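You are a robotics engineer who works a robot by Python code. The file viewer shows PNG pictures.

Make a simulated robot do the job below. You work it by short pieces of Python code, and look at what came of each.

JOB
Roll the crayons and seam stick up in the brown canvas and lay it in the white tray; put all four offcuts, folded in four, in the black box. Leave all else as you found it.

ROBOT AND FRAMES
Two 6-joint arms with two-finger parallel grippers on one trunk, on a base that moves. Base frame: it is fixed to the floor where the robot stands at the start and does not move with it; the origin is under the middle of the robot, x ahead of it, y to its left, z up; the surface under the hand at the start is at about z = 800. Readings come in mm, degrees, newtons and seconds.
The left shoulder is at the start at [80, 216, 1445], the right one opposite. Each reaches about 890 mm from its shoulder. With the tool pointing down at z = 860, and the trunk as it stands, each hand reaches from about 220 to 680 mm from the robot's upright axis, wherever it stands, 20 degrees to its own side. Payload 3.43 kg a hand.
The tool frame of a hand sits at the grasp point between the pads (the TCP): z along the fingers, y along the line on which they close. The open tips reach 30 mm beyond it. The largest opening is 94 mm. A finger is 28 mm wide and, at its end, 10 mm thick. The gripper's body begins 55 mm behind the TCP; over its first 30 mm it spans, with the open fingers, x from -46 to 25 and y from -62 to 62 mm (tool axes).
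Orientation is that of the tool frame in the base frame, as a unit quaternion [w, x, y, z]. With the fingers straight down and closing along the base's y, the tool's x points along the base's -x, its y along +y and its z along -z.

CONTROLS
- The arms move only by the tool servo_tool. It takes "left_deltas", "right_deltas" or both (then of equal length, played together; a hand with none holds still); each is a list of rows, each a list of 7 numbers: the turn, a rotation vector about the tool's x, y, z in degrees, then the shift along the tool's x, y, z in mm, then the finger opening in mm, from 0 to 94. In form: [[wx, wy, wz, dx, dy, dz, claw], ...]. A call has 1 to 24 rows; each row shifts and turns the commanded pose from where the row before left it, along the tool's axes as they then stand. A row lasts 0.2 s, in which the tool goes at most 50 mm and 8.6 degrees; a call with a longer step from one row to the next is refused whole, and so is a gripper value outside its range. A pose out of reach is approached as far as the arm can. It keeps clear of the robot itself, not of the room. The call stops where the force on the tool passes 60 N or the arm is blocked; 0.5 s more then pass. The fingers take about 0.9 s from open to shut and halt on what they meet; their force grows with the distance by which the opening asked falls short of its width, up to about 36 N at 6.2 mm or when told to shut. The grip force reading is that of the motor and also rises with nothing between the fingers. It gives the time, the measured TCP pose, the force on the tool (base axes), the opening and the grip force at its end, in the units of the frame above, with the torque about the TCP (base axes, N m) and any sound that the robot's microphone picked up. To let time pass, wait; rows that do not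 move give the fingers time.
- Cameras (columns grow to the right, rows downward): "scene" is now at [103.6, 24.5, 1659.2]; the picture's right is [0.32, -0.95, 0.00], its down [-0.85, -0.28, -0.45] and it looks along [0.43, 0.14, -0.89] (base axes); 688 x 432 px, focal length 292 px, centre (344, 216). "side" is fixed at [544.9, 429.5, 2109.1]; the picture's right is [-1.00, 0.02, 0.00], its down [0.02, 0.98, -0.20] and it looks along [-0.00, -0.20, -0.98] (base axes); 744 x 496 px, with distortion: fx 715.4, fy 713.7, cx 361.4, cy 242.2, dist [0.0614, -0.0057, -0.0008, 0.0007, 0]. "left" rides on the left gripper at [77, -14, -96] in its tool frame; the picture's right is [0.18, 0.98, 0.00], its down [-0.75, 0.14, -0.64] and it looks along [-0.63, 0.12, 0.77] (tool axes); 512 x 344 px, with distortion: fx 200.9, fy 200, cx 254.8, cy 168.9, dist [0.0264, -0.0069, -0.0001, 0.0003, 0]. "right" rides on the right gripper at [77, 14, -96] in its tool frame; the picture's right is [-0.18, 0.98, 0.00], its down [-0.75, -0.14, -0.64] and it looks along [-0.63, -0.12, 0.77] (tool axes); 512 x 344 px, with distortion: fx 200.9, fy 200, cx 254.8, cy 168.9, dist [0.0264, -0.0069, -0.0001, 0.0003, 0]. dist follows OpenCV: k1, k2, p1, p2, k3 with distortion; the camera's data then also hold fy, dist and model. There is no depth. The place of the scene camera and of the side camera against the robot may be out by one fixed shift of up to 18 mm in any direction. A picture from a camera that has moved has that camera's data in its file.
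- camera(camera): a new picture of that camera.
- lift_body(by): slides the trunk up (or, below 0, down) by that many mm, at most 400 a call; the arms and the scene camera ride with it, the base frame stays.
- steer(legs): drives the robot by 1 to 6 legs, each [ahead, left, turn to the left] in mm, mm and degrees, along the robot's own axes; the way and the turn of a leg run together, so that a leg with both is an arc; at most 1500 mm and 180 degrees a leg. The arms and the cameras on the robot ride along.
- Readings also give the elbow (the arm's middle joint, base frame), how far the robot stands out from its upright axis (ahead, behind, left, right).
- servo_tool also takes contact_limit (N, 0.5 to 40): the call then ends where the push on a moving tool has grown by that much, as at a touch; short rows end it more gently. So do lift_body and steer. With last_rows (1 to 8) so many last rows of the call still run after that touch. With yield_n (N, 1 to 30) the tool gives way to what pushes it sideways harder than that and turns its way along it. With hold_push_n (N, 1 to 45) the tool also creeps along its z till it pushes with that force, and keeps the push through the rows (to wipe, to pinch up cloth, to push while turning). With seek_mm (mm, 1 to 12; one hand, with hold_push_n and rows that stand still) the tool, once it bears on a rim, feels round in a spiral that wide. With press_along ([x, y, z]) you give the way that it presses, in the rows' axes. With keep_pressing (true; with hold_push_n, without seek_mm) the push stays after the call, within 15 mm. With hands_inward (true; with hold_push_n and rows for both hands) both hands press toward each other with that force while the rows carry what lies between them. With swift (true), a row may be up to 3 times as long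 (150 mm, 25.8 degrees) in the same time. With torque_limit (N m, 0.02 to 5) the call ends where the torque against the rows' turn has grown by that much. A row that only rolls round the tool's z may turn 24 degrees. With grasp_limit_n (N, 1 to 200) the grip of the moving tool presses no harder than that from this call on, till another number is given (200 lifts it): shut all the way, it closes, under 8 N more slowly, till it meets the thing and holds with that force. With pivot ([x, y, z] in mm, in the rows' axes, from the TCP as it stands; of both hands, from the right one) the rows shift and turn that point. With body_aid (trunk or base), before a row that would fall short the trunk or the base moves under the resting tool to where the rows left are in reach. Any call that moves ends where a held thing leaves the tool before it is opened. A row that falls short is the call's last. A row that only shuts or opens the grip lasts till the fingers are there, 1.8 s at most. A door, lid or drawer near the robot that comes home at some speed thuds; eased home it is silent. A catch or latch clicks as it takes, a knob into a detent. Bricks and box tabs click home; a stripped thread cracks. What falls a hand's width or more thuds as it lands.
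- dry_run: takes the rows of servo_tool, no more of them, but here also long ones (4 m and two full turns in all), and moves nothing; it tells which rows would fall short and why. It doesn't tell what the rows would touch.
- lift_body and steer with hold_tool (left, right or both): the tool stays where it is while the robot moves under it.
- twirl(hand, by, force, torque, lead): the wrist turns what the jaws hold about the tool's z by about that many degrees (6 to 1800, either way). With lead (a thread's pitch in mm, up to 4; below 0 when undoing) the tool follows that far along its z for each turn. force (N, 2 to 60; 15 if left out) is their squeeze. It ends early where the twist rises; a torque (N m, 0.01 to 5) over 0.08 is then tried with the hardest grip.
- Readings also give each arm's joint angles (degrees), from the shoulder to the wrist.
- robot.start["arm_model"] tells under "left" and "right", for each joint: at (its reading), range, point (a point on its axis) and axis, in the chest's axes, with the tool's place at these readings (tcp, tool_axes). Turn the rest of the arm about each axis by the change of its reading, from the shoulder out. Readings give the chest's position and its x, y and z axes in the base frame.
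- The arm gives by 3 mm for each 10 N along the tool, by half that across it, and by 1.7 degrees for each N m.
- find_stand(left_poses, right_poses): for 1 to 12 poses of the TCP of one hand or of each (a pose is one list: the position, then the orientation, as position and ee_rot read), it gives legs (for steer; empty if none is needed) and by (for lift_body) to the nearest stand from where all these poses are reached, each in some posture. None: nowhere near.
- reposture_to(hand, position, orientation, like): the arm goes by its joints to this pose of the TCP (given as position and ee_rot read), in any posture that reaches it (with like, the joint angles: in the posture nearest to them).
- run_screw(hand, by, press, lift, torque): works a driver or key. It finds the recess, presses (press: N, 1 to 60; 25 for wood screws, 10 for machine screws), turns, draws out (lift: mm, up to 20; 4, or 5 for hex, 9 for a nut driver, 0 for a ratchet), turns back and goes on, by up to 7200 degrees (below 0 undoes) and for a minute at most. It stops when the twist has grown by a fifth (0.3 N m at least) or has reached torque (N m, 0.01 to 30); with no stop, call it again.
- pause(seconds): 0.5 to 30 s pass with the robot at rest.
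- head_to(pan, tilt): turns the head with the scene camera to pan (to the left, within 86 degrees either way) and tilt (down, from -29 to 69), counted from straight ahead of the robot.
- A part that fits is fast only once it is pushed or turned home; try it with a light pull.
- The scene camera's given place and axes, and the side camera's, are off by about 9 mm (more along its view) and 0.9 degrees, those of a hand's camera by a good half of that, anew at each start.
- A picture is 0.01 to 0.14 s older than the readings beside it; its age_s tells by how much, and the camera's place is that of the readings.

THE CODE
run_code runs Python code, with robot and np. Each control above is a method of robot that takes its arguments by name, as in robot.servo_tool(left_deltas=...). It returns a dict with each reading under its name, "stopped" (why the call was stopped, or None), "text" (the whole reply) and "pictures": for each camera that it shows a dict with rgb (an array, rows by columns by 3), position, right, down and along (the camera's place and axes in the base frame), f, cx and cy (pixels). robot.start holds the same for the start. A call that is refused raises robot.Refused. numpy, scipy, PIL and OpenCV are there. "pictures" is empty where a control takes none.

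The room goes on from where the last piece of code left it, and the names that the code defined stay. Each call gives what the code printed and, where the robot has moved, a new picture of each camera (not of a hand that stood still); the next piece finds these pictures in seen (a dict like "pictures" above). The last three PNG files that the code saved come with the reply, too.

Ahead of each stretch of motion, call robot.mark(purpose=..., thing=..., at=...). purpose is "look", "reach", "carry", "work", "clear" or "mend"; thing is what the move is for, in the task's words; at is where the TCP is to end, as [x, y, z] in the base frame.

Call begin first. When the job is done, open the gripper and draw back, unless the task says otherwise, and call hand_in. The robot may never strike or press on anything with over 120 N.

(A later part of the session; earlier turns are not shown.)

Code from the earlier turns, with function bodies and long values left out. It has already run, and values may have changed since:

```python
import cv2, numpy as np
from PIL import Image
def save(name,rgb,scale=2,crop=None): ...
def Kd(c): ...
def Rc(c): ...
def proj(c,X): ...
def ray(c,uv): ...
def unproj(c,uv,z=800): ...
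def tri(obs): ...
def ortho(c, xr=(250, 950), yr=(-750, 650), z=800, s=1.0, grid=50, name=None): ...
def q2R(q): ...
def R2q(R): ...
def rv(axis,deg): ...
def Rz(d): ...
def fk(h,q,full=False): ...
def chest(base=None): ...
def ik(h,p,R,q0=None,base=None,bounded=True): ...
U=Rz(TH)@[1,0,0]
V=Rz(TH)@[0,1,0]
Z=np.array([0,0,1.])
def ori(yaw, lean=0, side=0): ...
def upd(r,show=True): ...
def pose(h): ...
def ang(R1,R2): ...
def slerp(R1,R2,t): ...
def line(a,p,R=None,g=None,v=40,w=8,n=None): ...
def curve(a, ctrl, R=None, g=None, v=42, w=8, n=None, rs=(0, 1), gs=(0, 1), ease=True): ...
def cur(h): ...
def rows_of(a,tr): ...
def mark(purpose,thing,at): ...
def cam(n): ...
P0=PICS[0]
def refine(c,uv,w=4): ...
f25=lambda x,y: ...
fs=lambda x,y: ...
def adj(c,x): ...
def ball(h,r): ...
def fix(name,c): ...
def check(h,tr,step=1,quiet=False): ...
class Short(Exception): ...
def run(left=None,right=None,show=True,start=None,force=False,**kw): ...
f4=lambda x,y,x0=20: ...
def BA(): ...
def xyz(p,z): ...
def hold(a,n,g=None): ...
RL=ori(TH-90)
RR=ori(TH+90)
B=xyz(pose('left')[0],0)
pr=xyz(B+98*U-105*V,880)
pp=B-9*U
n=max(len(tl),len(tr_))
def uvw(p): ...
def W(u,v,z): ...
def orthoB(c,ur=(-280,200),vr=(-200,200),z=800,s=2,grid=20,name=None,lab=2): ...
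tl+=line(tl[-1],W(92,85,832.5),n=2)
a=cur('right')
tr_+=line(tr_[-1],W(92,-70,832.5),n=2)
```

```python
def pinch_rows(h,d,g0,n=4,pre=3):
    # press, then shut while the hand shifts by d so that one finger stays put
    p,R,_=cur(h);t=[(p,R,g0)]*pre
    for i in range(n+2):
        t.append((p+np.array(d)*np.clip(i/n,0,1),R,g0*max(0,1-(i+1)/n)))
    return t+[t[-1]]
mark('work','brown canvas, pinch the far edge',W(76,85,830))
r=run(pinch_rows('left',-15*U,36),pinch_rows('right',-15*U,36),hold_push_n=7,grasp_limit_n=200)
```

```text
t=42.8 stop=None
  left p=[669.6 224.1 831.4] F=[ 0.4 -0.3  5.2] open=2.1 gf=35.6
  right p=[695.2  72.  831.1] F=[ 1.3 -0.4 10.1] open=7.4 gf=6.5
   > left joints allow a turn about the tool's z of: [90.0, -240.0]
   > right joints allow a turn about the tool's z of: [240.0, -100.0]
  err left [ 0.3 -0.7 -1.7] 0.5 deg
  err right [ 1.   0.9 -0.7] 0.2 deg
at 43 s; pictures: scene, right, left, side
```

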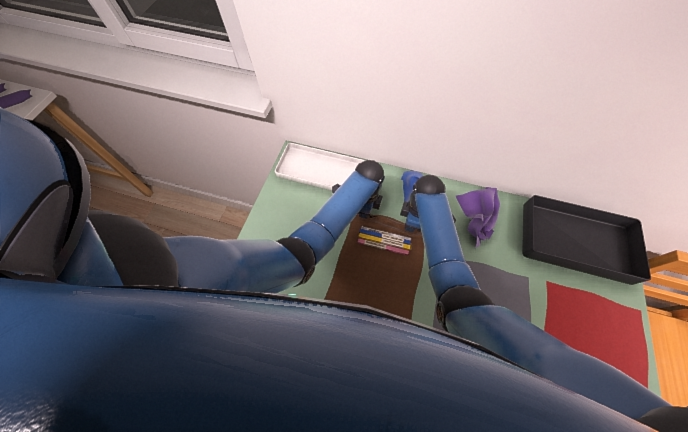

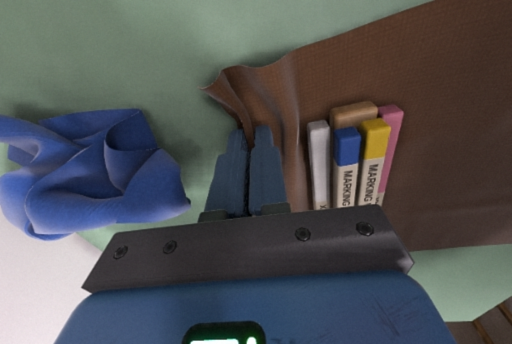

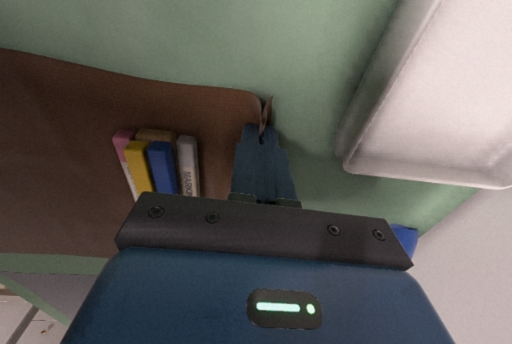

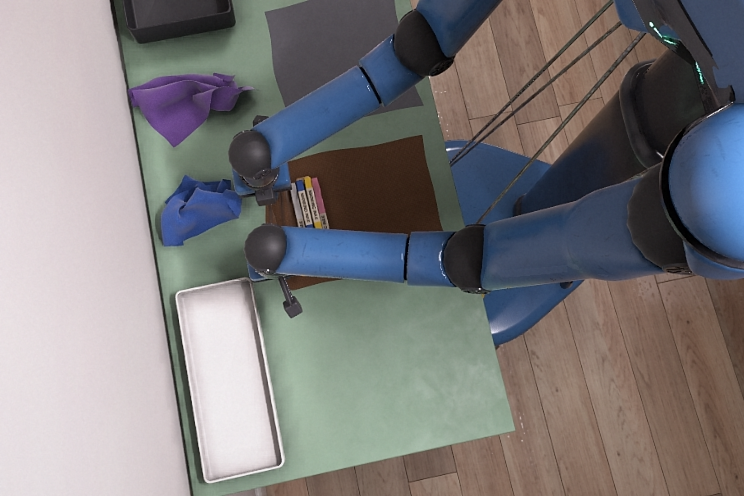

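```python
save('a.png',seen['right']['rgb'],5,(170,30,420,230))
save('b.png',seen['left']['rgb'],5,(90,50,340,230))
Image.fromarray(np.hstack([orthoB(fix(k,seen[k]),(-260,170),(-160,160),s=1.6,grid=10,lab=4) for k in('left','right','side')])).save('o.png')
r=robot.camera(camera='right');print(r['text'])
```

```text
taken
at 43 s; pictures: a.png, b.png, o.png
```

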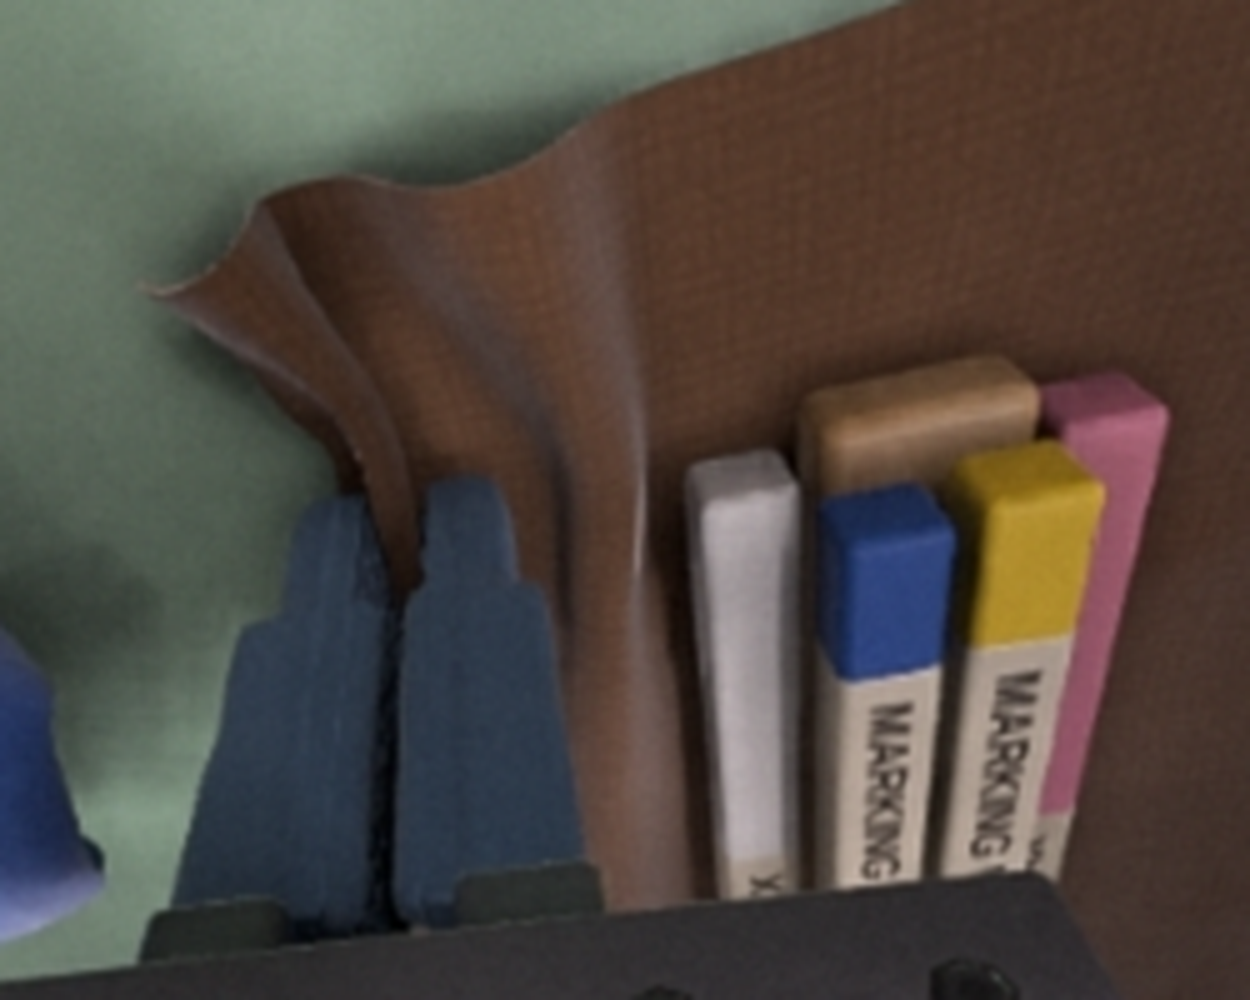

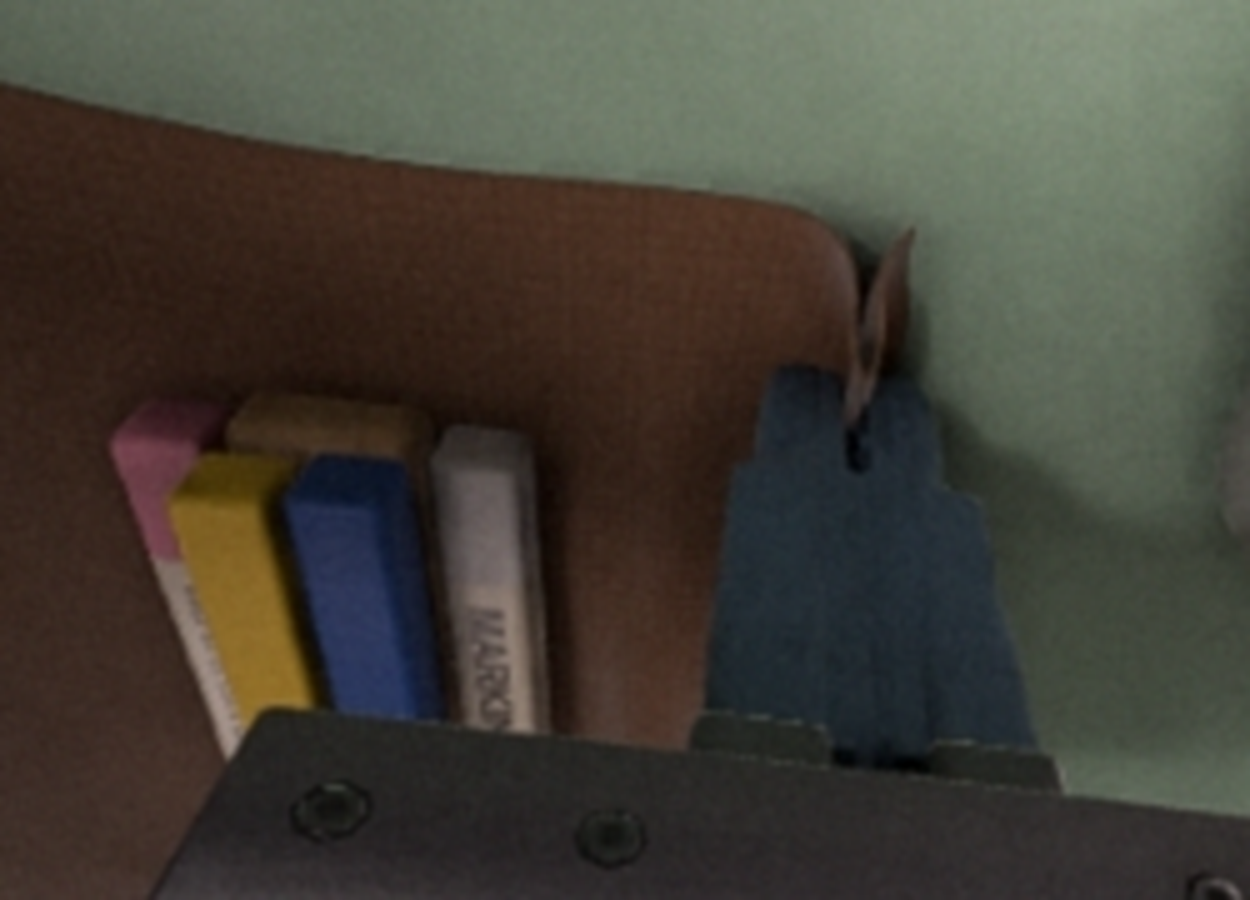

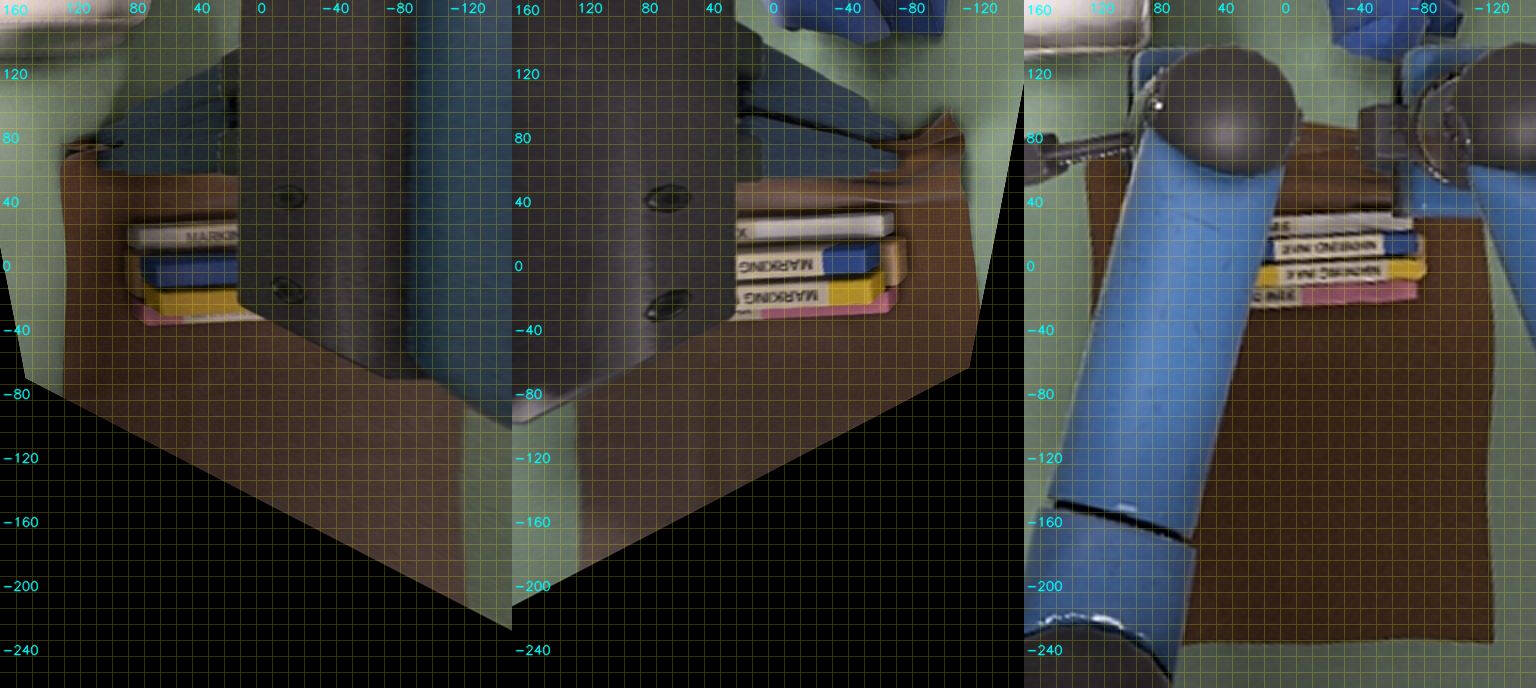

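```python
def tipp(u,v,h,lean,R0,g,depth=30):
    R=rv(V,-lean)@R0
    return (W(u,v,800+h)-depth*R[:,2],R,g)
arc=[(77,4,0),(76,11,3),(72,20,9),(64,30,16),(53,39,23),(40,44,30),(27,45,37),(15,43,44),(6,40,50)]
tl=[tipp(u-3*i/8,84,h,l,RL,0) for i,(u,h,l) in enumerate(arc)]
tr_=[tipp(u,-69,h,l,RR,0) for u,h,l in arc]
mark('work','brown canvas, fold the edge over the sticks',tl[-1][0])
run(tl,tr_)
```

```text
t=45.3 stop=None
  left p=[574.1 207.3 857.3] F=[0.  1.2 2. ] open=2.1 gf=35.5
  right p=[600.1  56.8 855.1] F=[0.  0.7 0.3] open=2.1 gf=35.7
   > left joints allow a turn about the tool's z of: [130.0, -200.0]
   > right joints allow a turn about the tool's z of: [200.0, -140.0]
  err left [ 0.1 -0.6 -2. ] 0.5 deg
  err right [-0.8 -0.5 -4.2] 0.4 deg
at 45 s; pictures: scene, right, left, side
```

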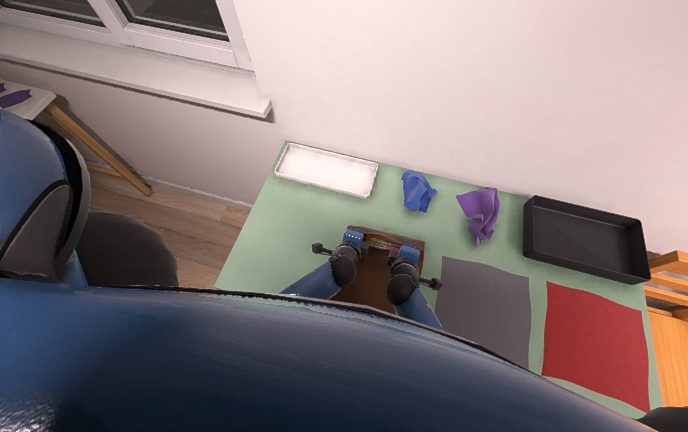

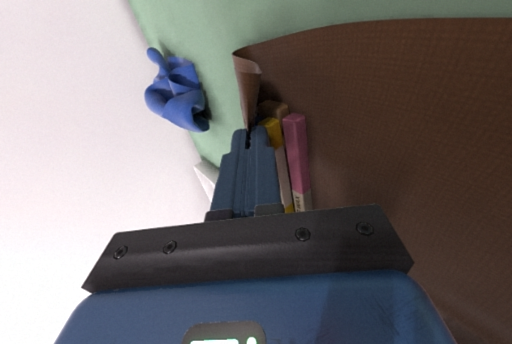

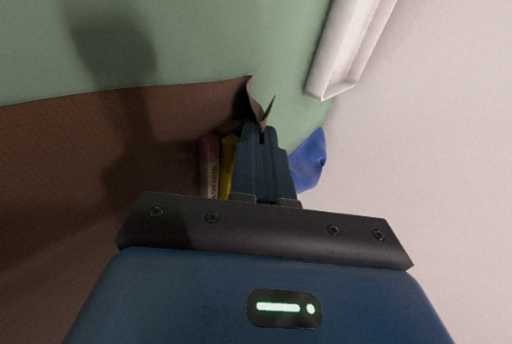

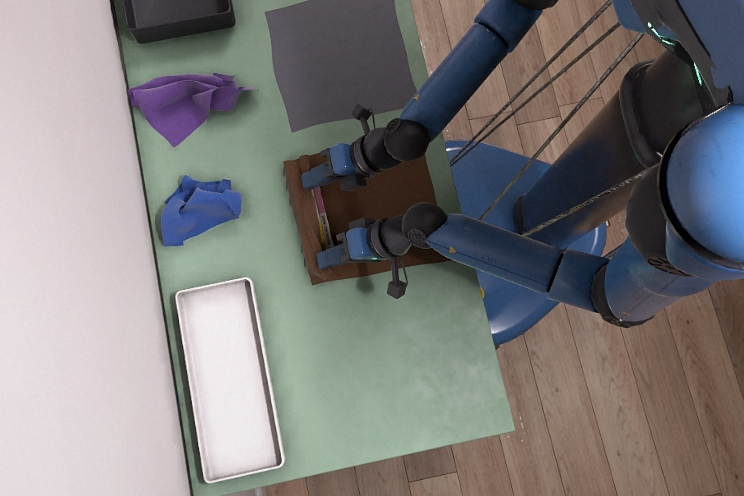

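```python
def bright(rgb,g=0.7): return (255*(np.asarray(rgb)/255.)**g).astype(np.uint8)
save('a.png',bright(seen['right']['rgb']),6,(190,30,350,220))
save('b.png',bright(seen['left']['rgb']),6,(170,50,330,220))
save('c.png',bright(seen['side']['rgb']),7,(265,140,395,300))
```

```text
at 45 s; pictures: a.png, b.png, c.png
```

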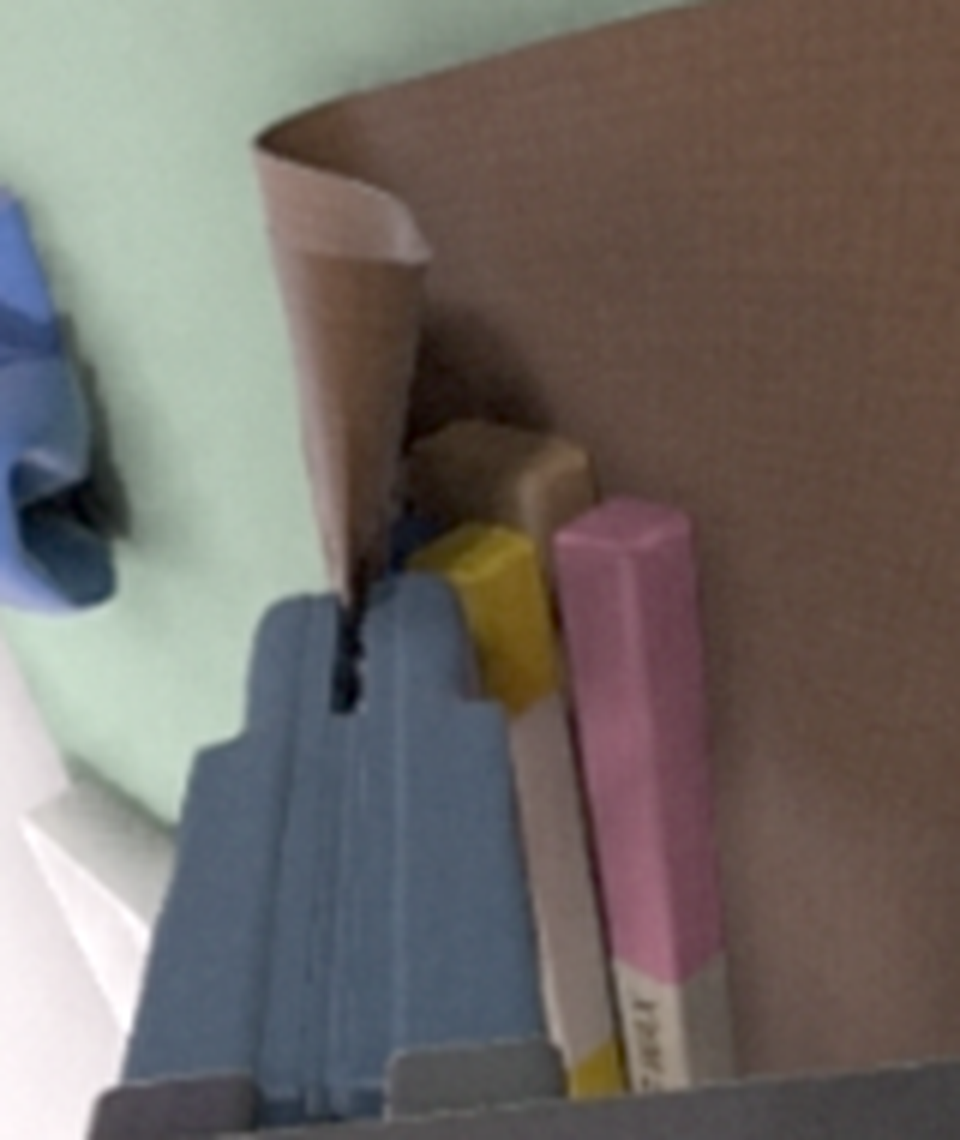

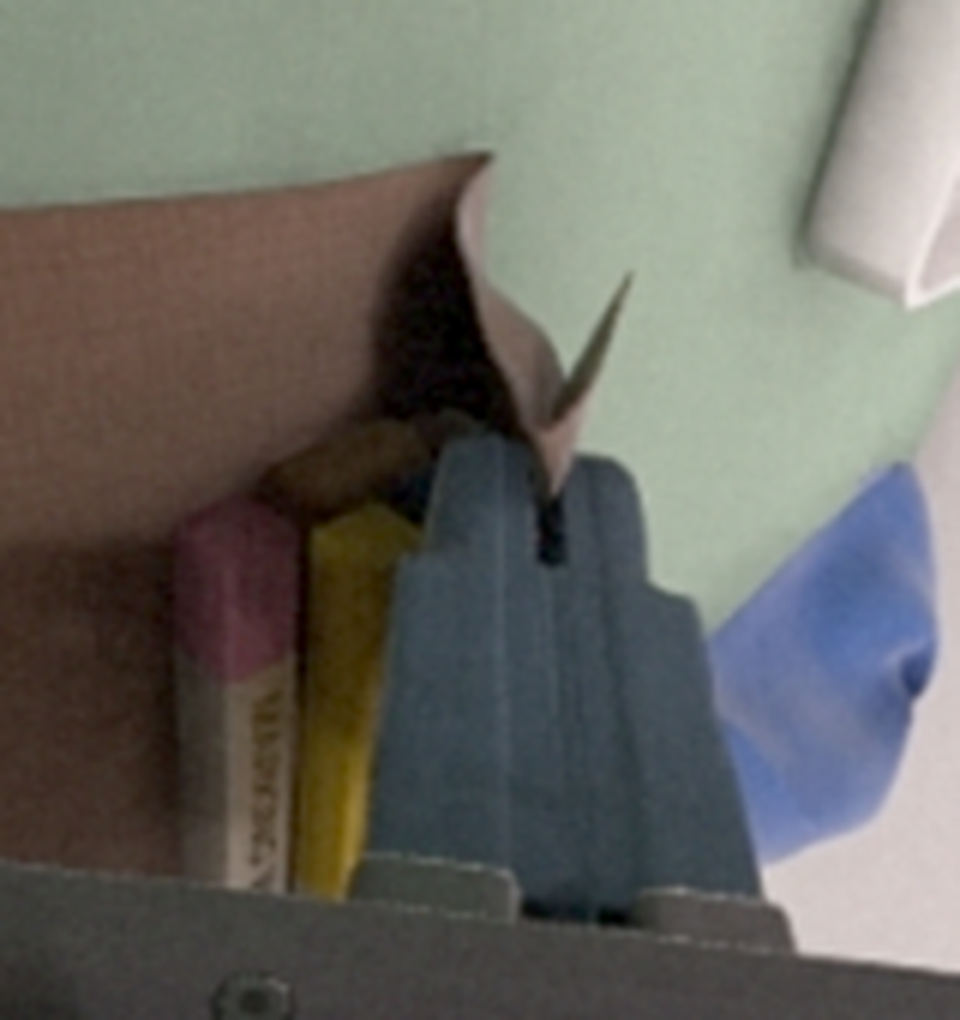

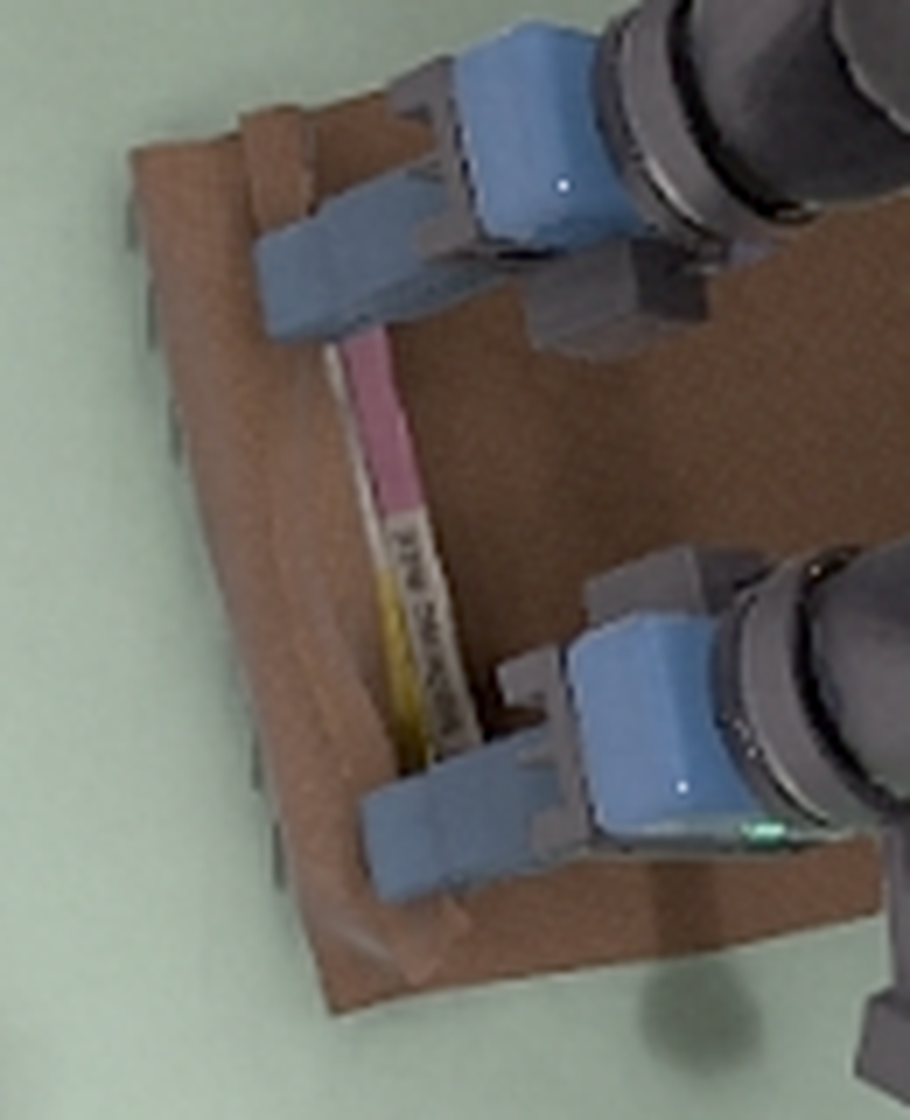

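```python
c=fix('side',seen['side']);c['rgb']=bright(c['rgb'])
Image.fromarray(np.vstack([orthoB(c,(-70,70),(-160,160),z=z,s=4,grid=10,lab=2) for z in(810,830)])).save('o.png')
print(uvw(unproj(fix('right',seen['right']),[(190+255/6,30+145/6),(190+692/6,30+520/6)],802)),uvw(unproj(fix('left',seen['left']),[(170+492/6,50+155/6),(170+175/6,50+530/6)],802)))
```

```text
[[  55.6 -120.2  802. ]
 [ -19.3  -82.1  802. ]] [[ 28.4 119.2 802. ]
 [-25.   76.6 802. ]]
at 45 s; pictures: o.png
```

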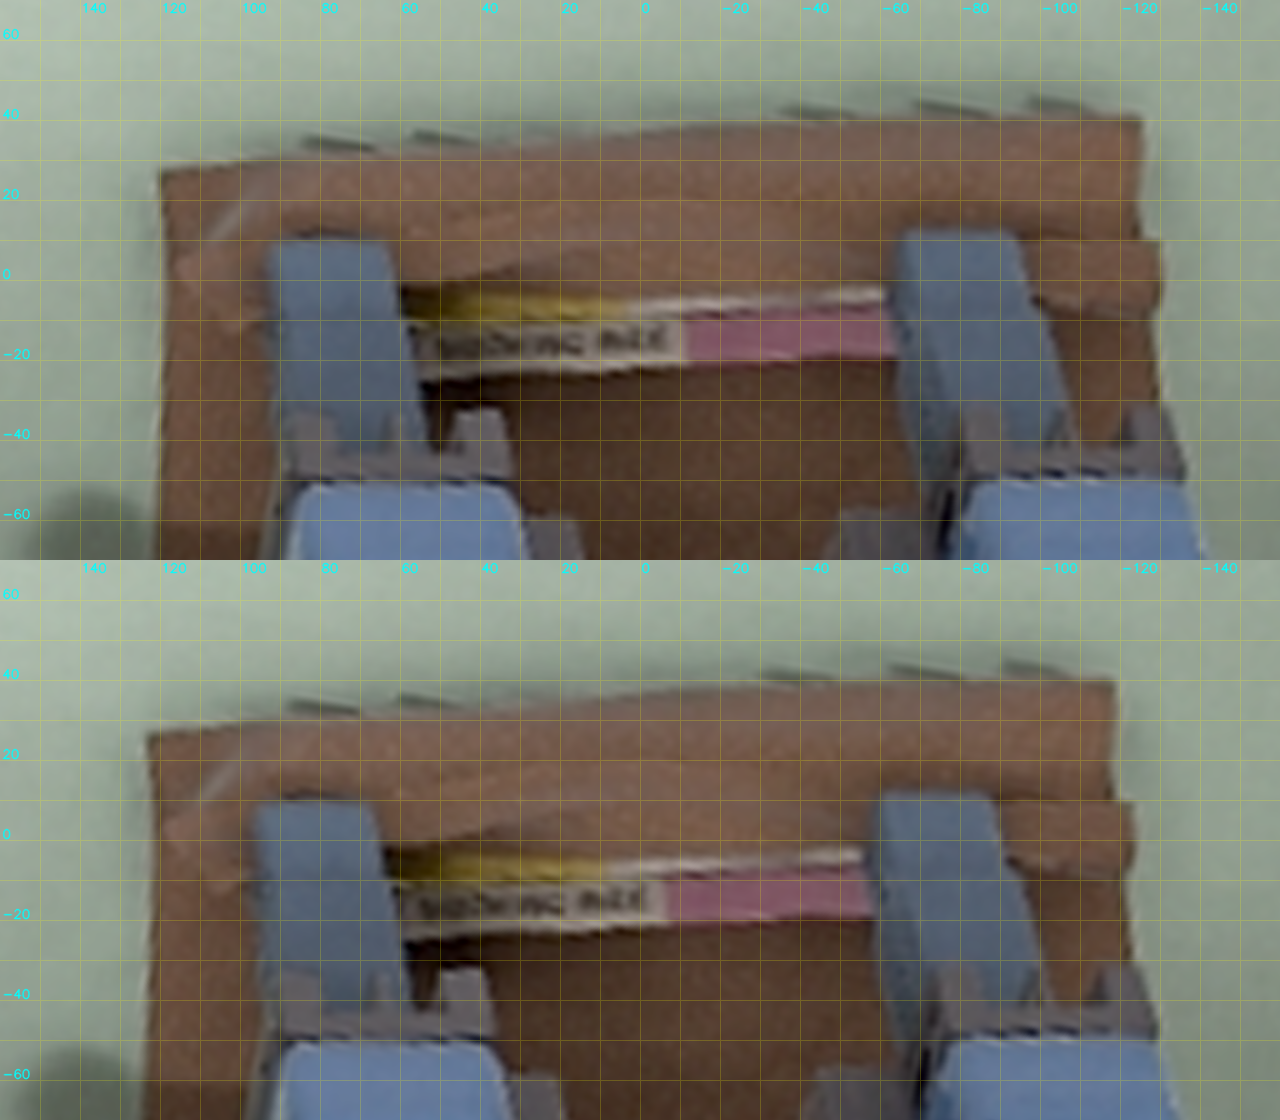

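```python
tl=[tipp(u-2,84,h,50,RL,0) for u,h in[(0,40),(-6,40),(-12,39),(-17,38),(-21,36)]]
tr_=[tipp(u,-69,h,50,RR,0) for u,h in[(0,40),(-6,40),(-12,39),(-17,38),(-21,36)]]
mark('work','brown canvas, draw the flap over the sticks',tl[-1][0])
run(tl,tr_)
def views(names=('right','left'),crops={'right':(170,20,350,220),'left':(160,20,340,220)},s=4,ur=(-110,70),z=815,name='v.png'):
    ims=[np.array(Image.fromarray(bright(cam(k)['rgb'])).crop(crops[k]).resize((int((crops[k][2]-crops[k][0])*s),int((crops[k][3]-crops[k][1])*s)),Image.LANCZOS)) for k in names]
    Image.fromarray(np.hstack(ims)).save(name)
    c=fix('side',cam('side'));c['rgb']=bright(c['rgb']);orthoB(c,ur,(-160,160),z=z,s=4,grid=10,name='o.png')
views()
```

```text
t=46.6 stop=None
  left p=[548.3 203.8 855. ] F=[ 1.6 -0.4  2.1] open=2.1 gf=35.7
  right p=[574.1  52.4 856.1] F=[ 0.7  0.2 -1.6] open=2.1 gf=35.7
   > left joints allow a turn about the tool's z of: [140.0, -200.0]
   > right joints allow a turn about the tool's z of: [190.0, -140.0]
  err left [-0.  -0.1 -0.3] 0.3 deg
  err right [-0.2 -0.7  0.8] 0.5 deg
at 47 s; pictures: scene, right, left, side, v.png, o.png
```

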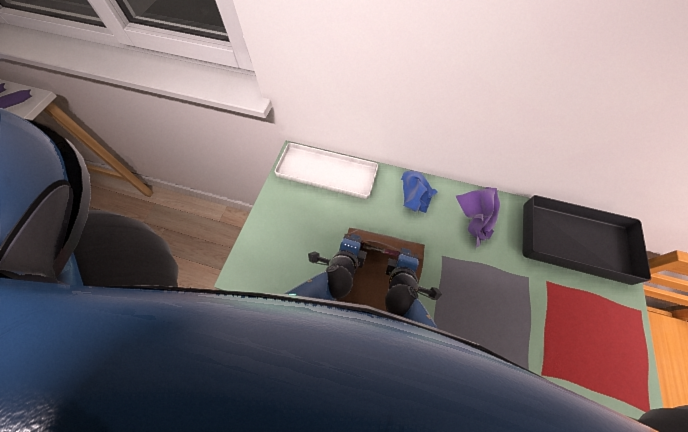

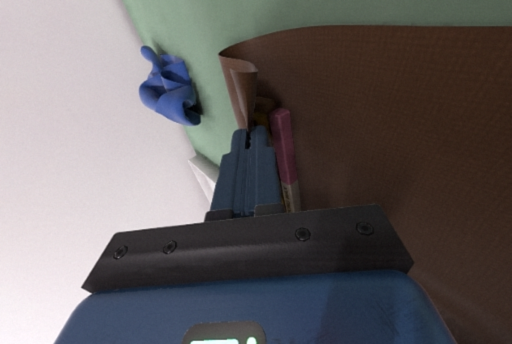

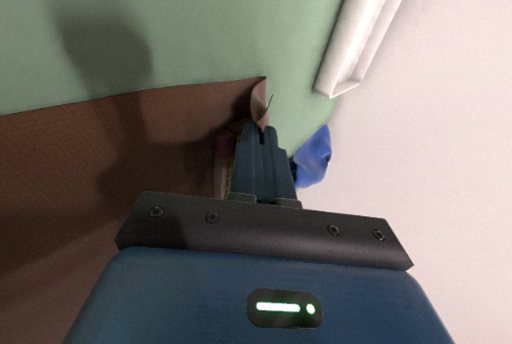

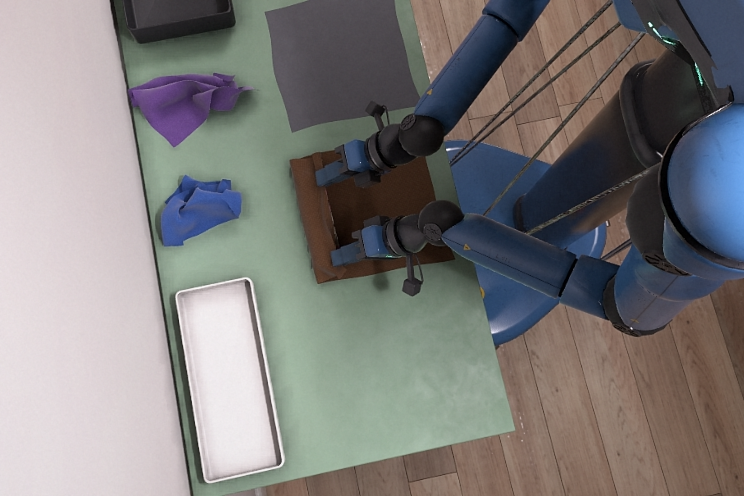

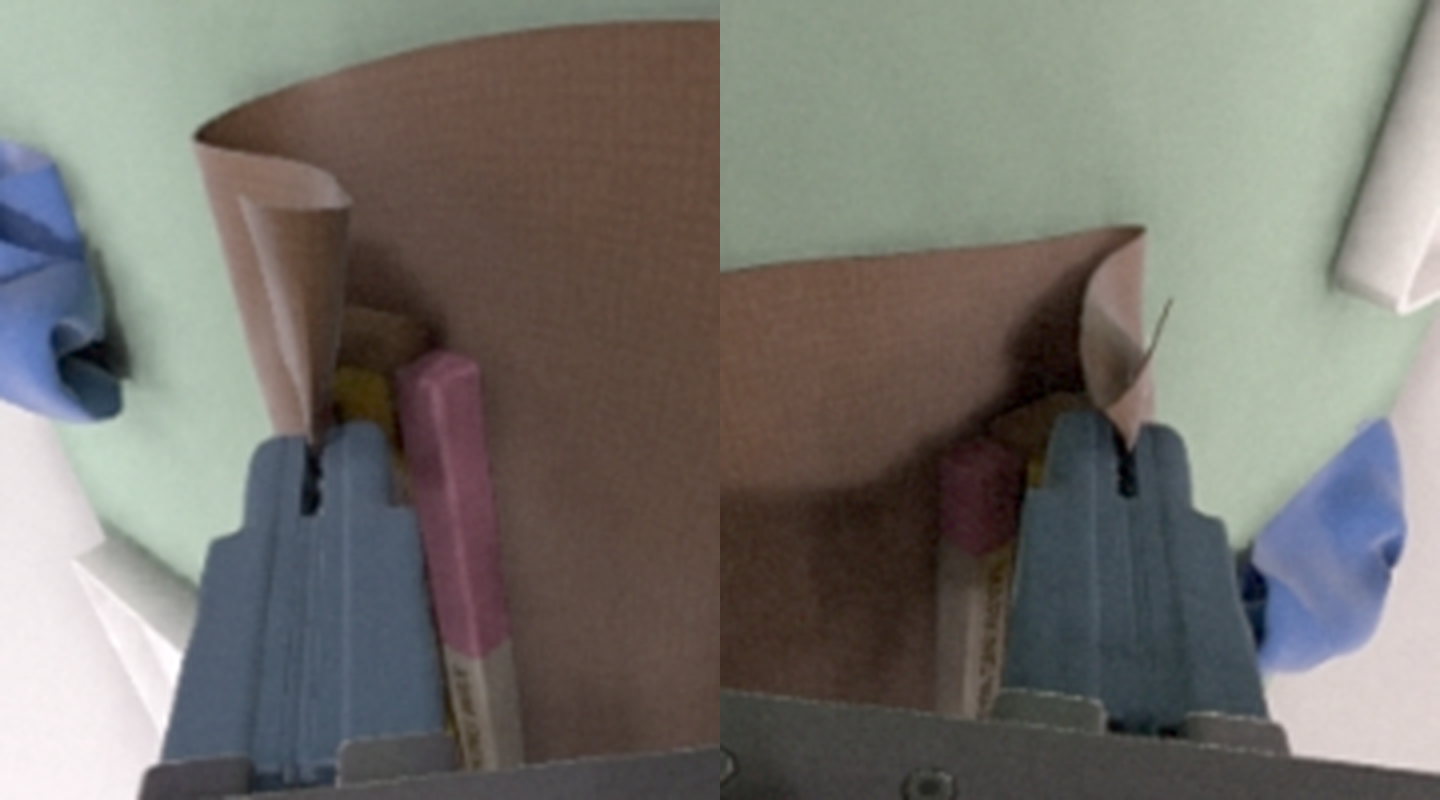

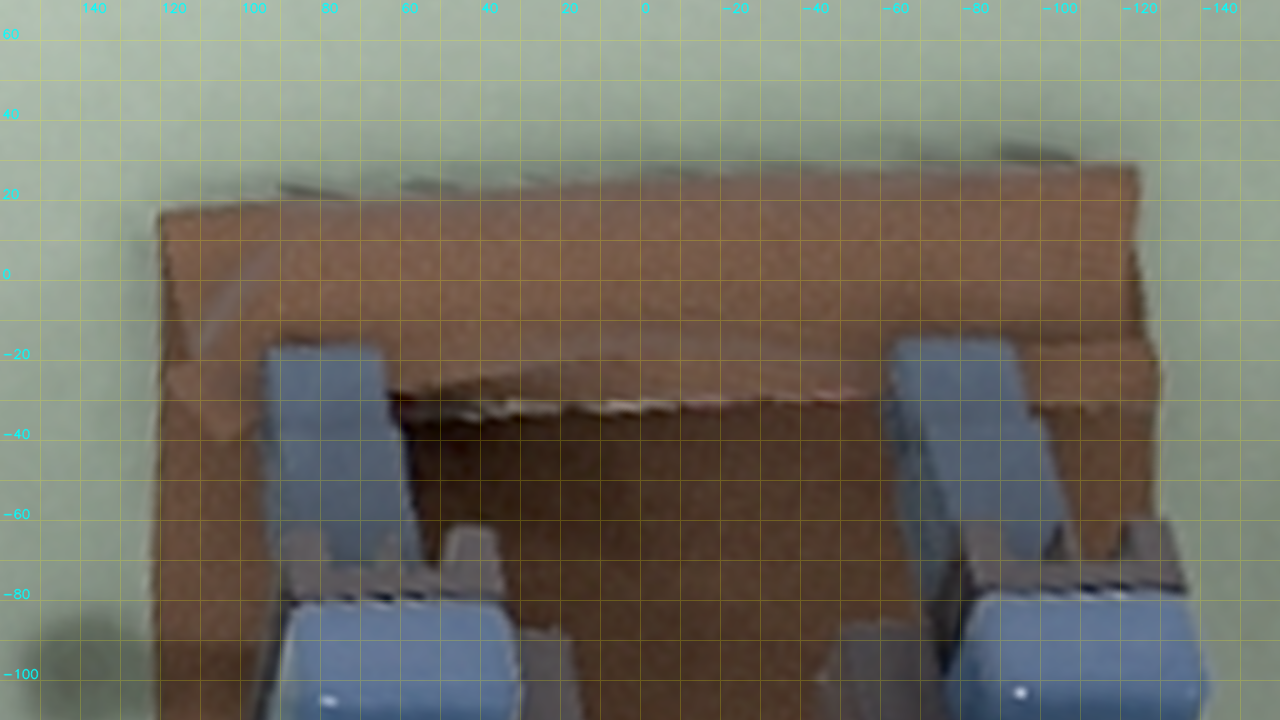

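```python
tl=[tipp(u,84,h,50,RL,0) for u,h in[(-28,36),(-33,34),(-38,31),(-42,27),(-45,23)]]
tr_=[tipp(u,-69,h,50,RR,0) for u,h in[(-29,36),(-37,34),(-44,31),(-50,27),(-54,23)]]
tl+=hold(tl[-1],4,20);tr_+=hold(tr_[-1],4,20)
tl+=[tipp(-45-d,84,h,50,RL,20) for d,h in[(10,22),(22,22),(36,26)]]
tr_+=[tipp(-54-d,-69,h,50,RR,20) for d,h in[(10,22),(22,22),(36,26)]]
mark('work','brown canvas, lay the flap down in front of the sticks',tl[-1][0])
run(tl,tr_)
views()
```

```text
t=50.1 stop=None
  left p=[490.7 195.7 845.4] F=[0.8 0.3 1.9] open=19.9 gf=0.0
  right p=[506.4  42.8 845.2] F=[ 0.3  2.4 -1.6] open=19.9 gf=0.1
   > left joints allow a turn about the tool's z of: [160.0, -180.0]
   > right joints allow a turn about the tool's z of: [180.0, -160.0]
  err left [-0.4  0.9  0.1] 0.5 deg
  err right [ 0.3  0.5 -0.1] 0.3 deg
at 50 s; pictures: scene, right, left, side, v.png, o.png
```

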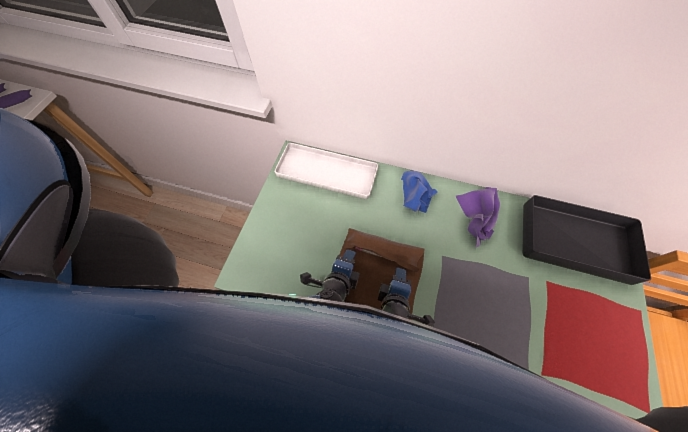

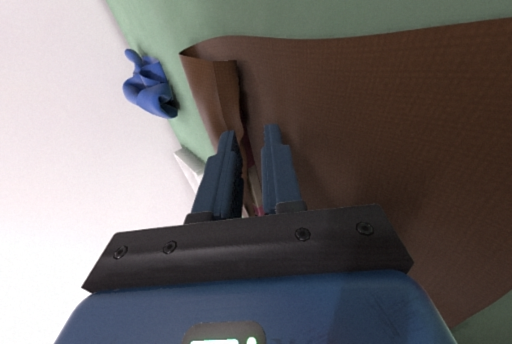

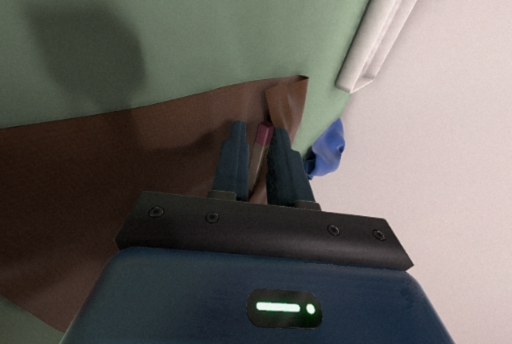

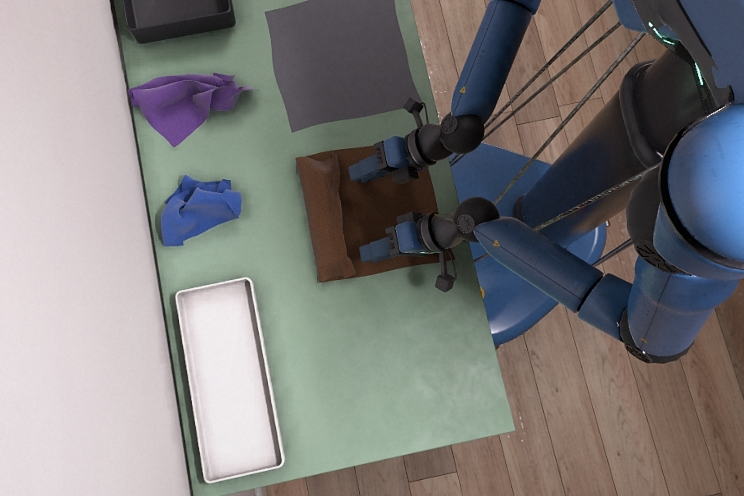

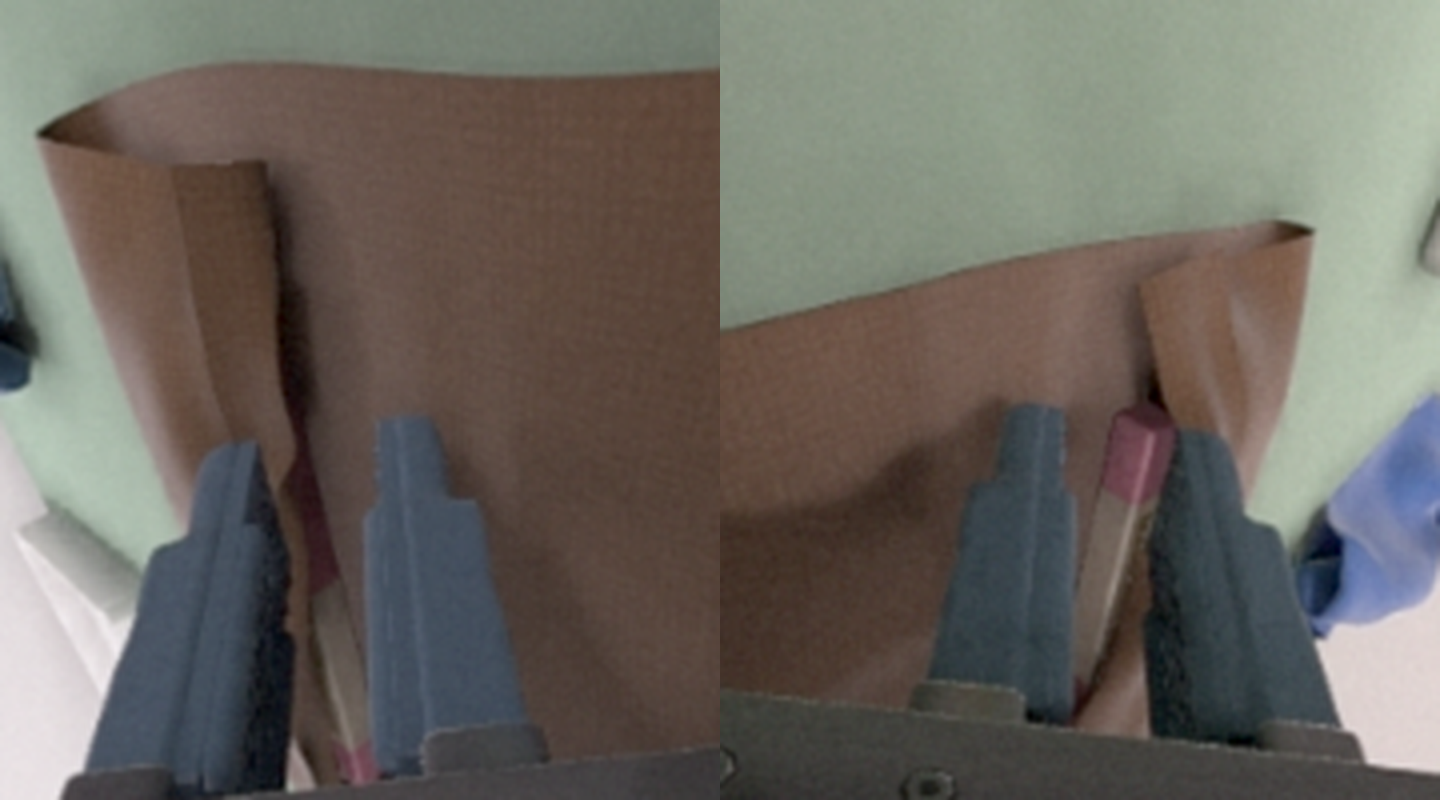

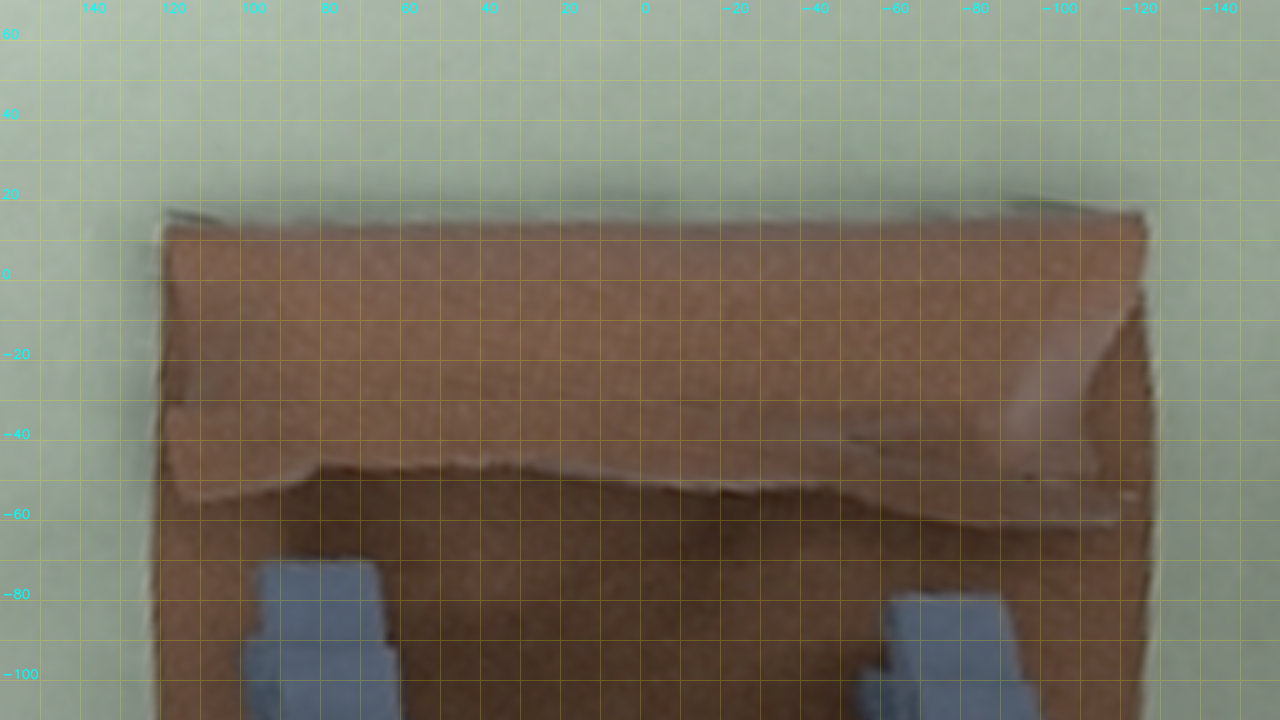

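```python
print(uvw(unproj(fix('left',seen['left']),[(257.5,126),(248.8,190)],802)))
print(uvw(unproj(fix('right',seen['right']),[(170+322/4,20+490/4),(170+343/4,20+600/4),(264.5,215)],802)))
save('a.png',bright(seen['left']['rgb']),8,(225,60,330,210))
save('b.png',bright(seen['right']['rgb']),7,(170,40,290,220))
```

```text
[[-48.4  76.8 802. ]
 [-35.1 -23.9 802. ]]
[[-50.7 -42.1 802. ]
 [-48.   -3.6 802. ]
 [-42.4  85.2 802. ]]
at 50 s; pictures: a.png, b.png
```

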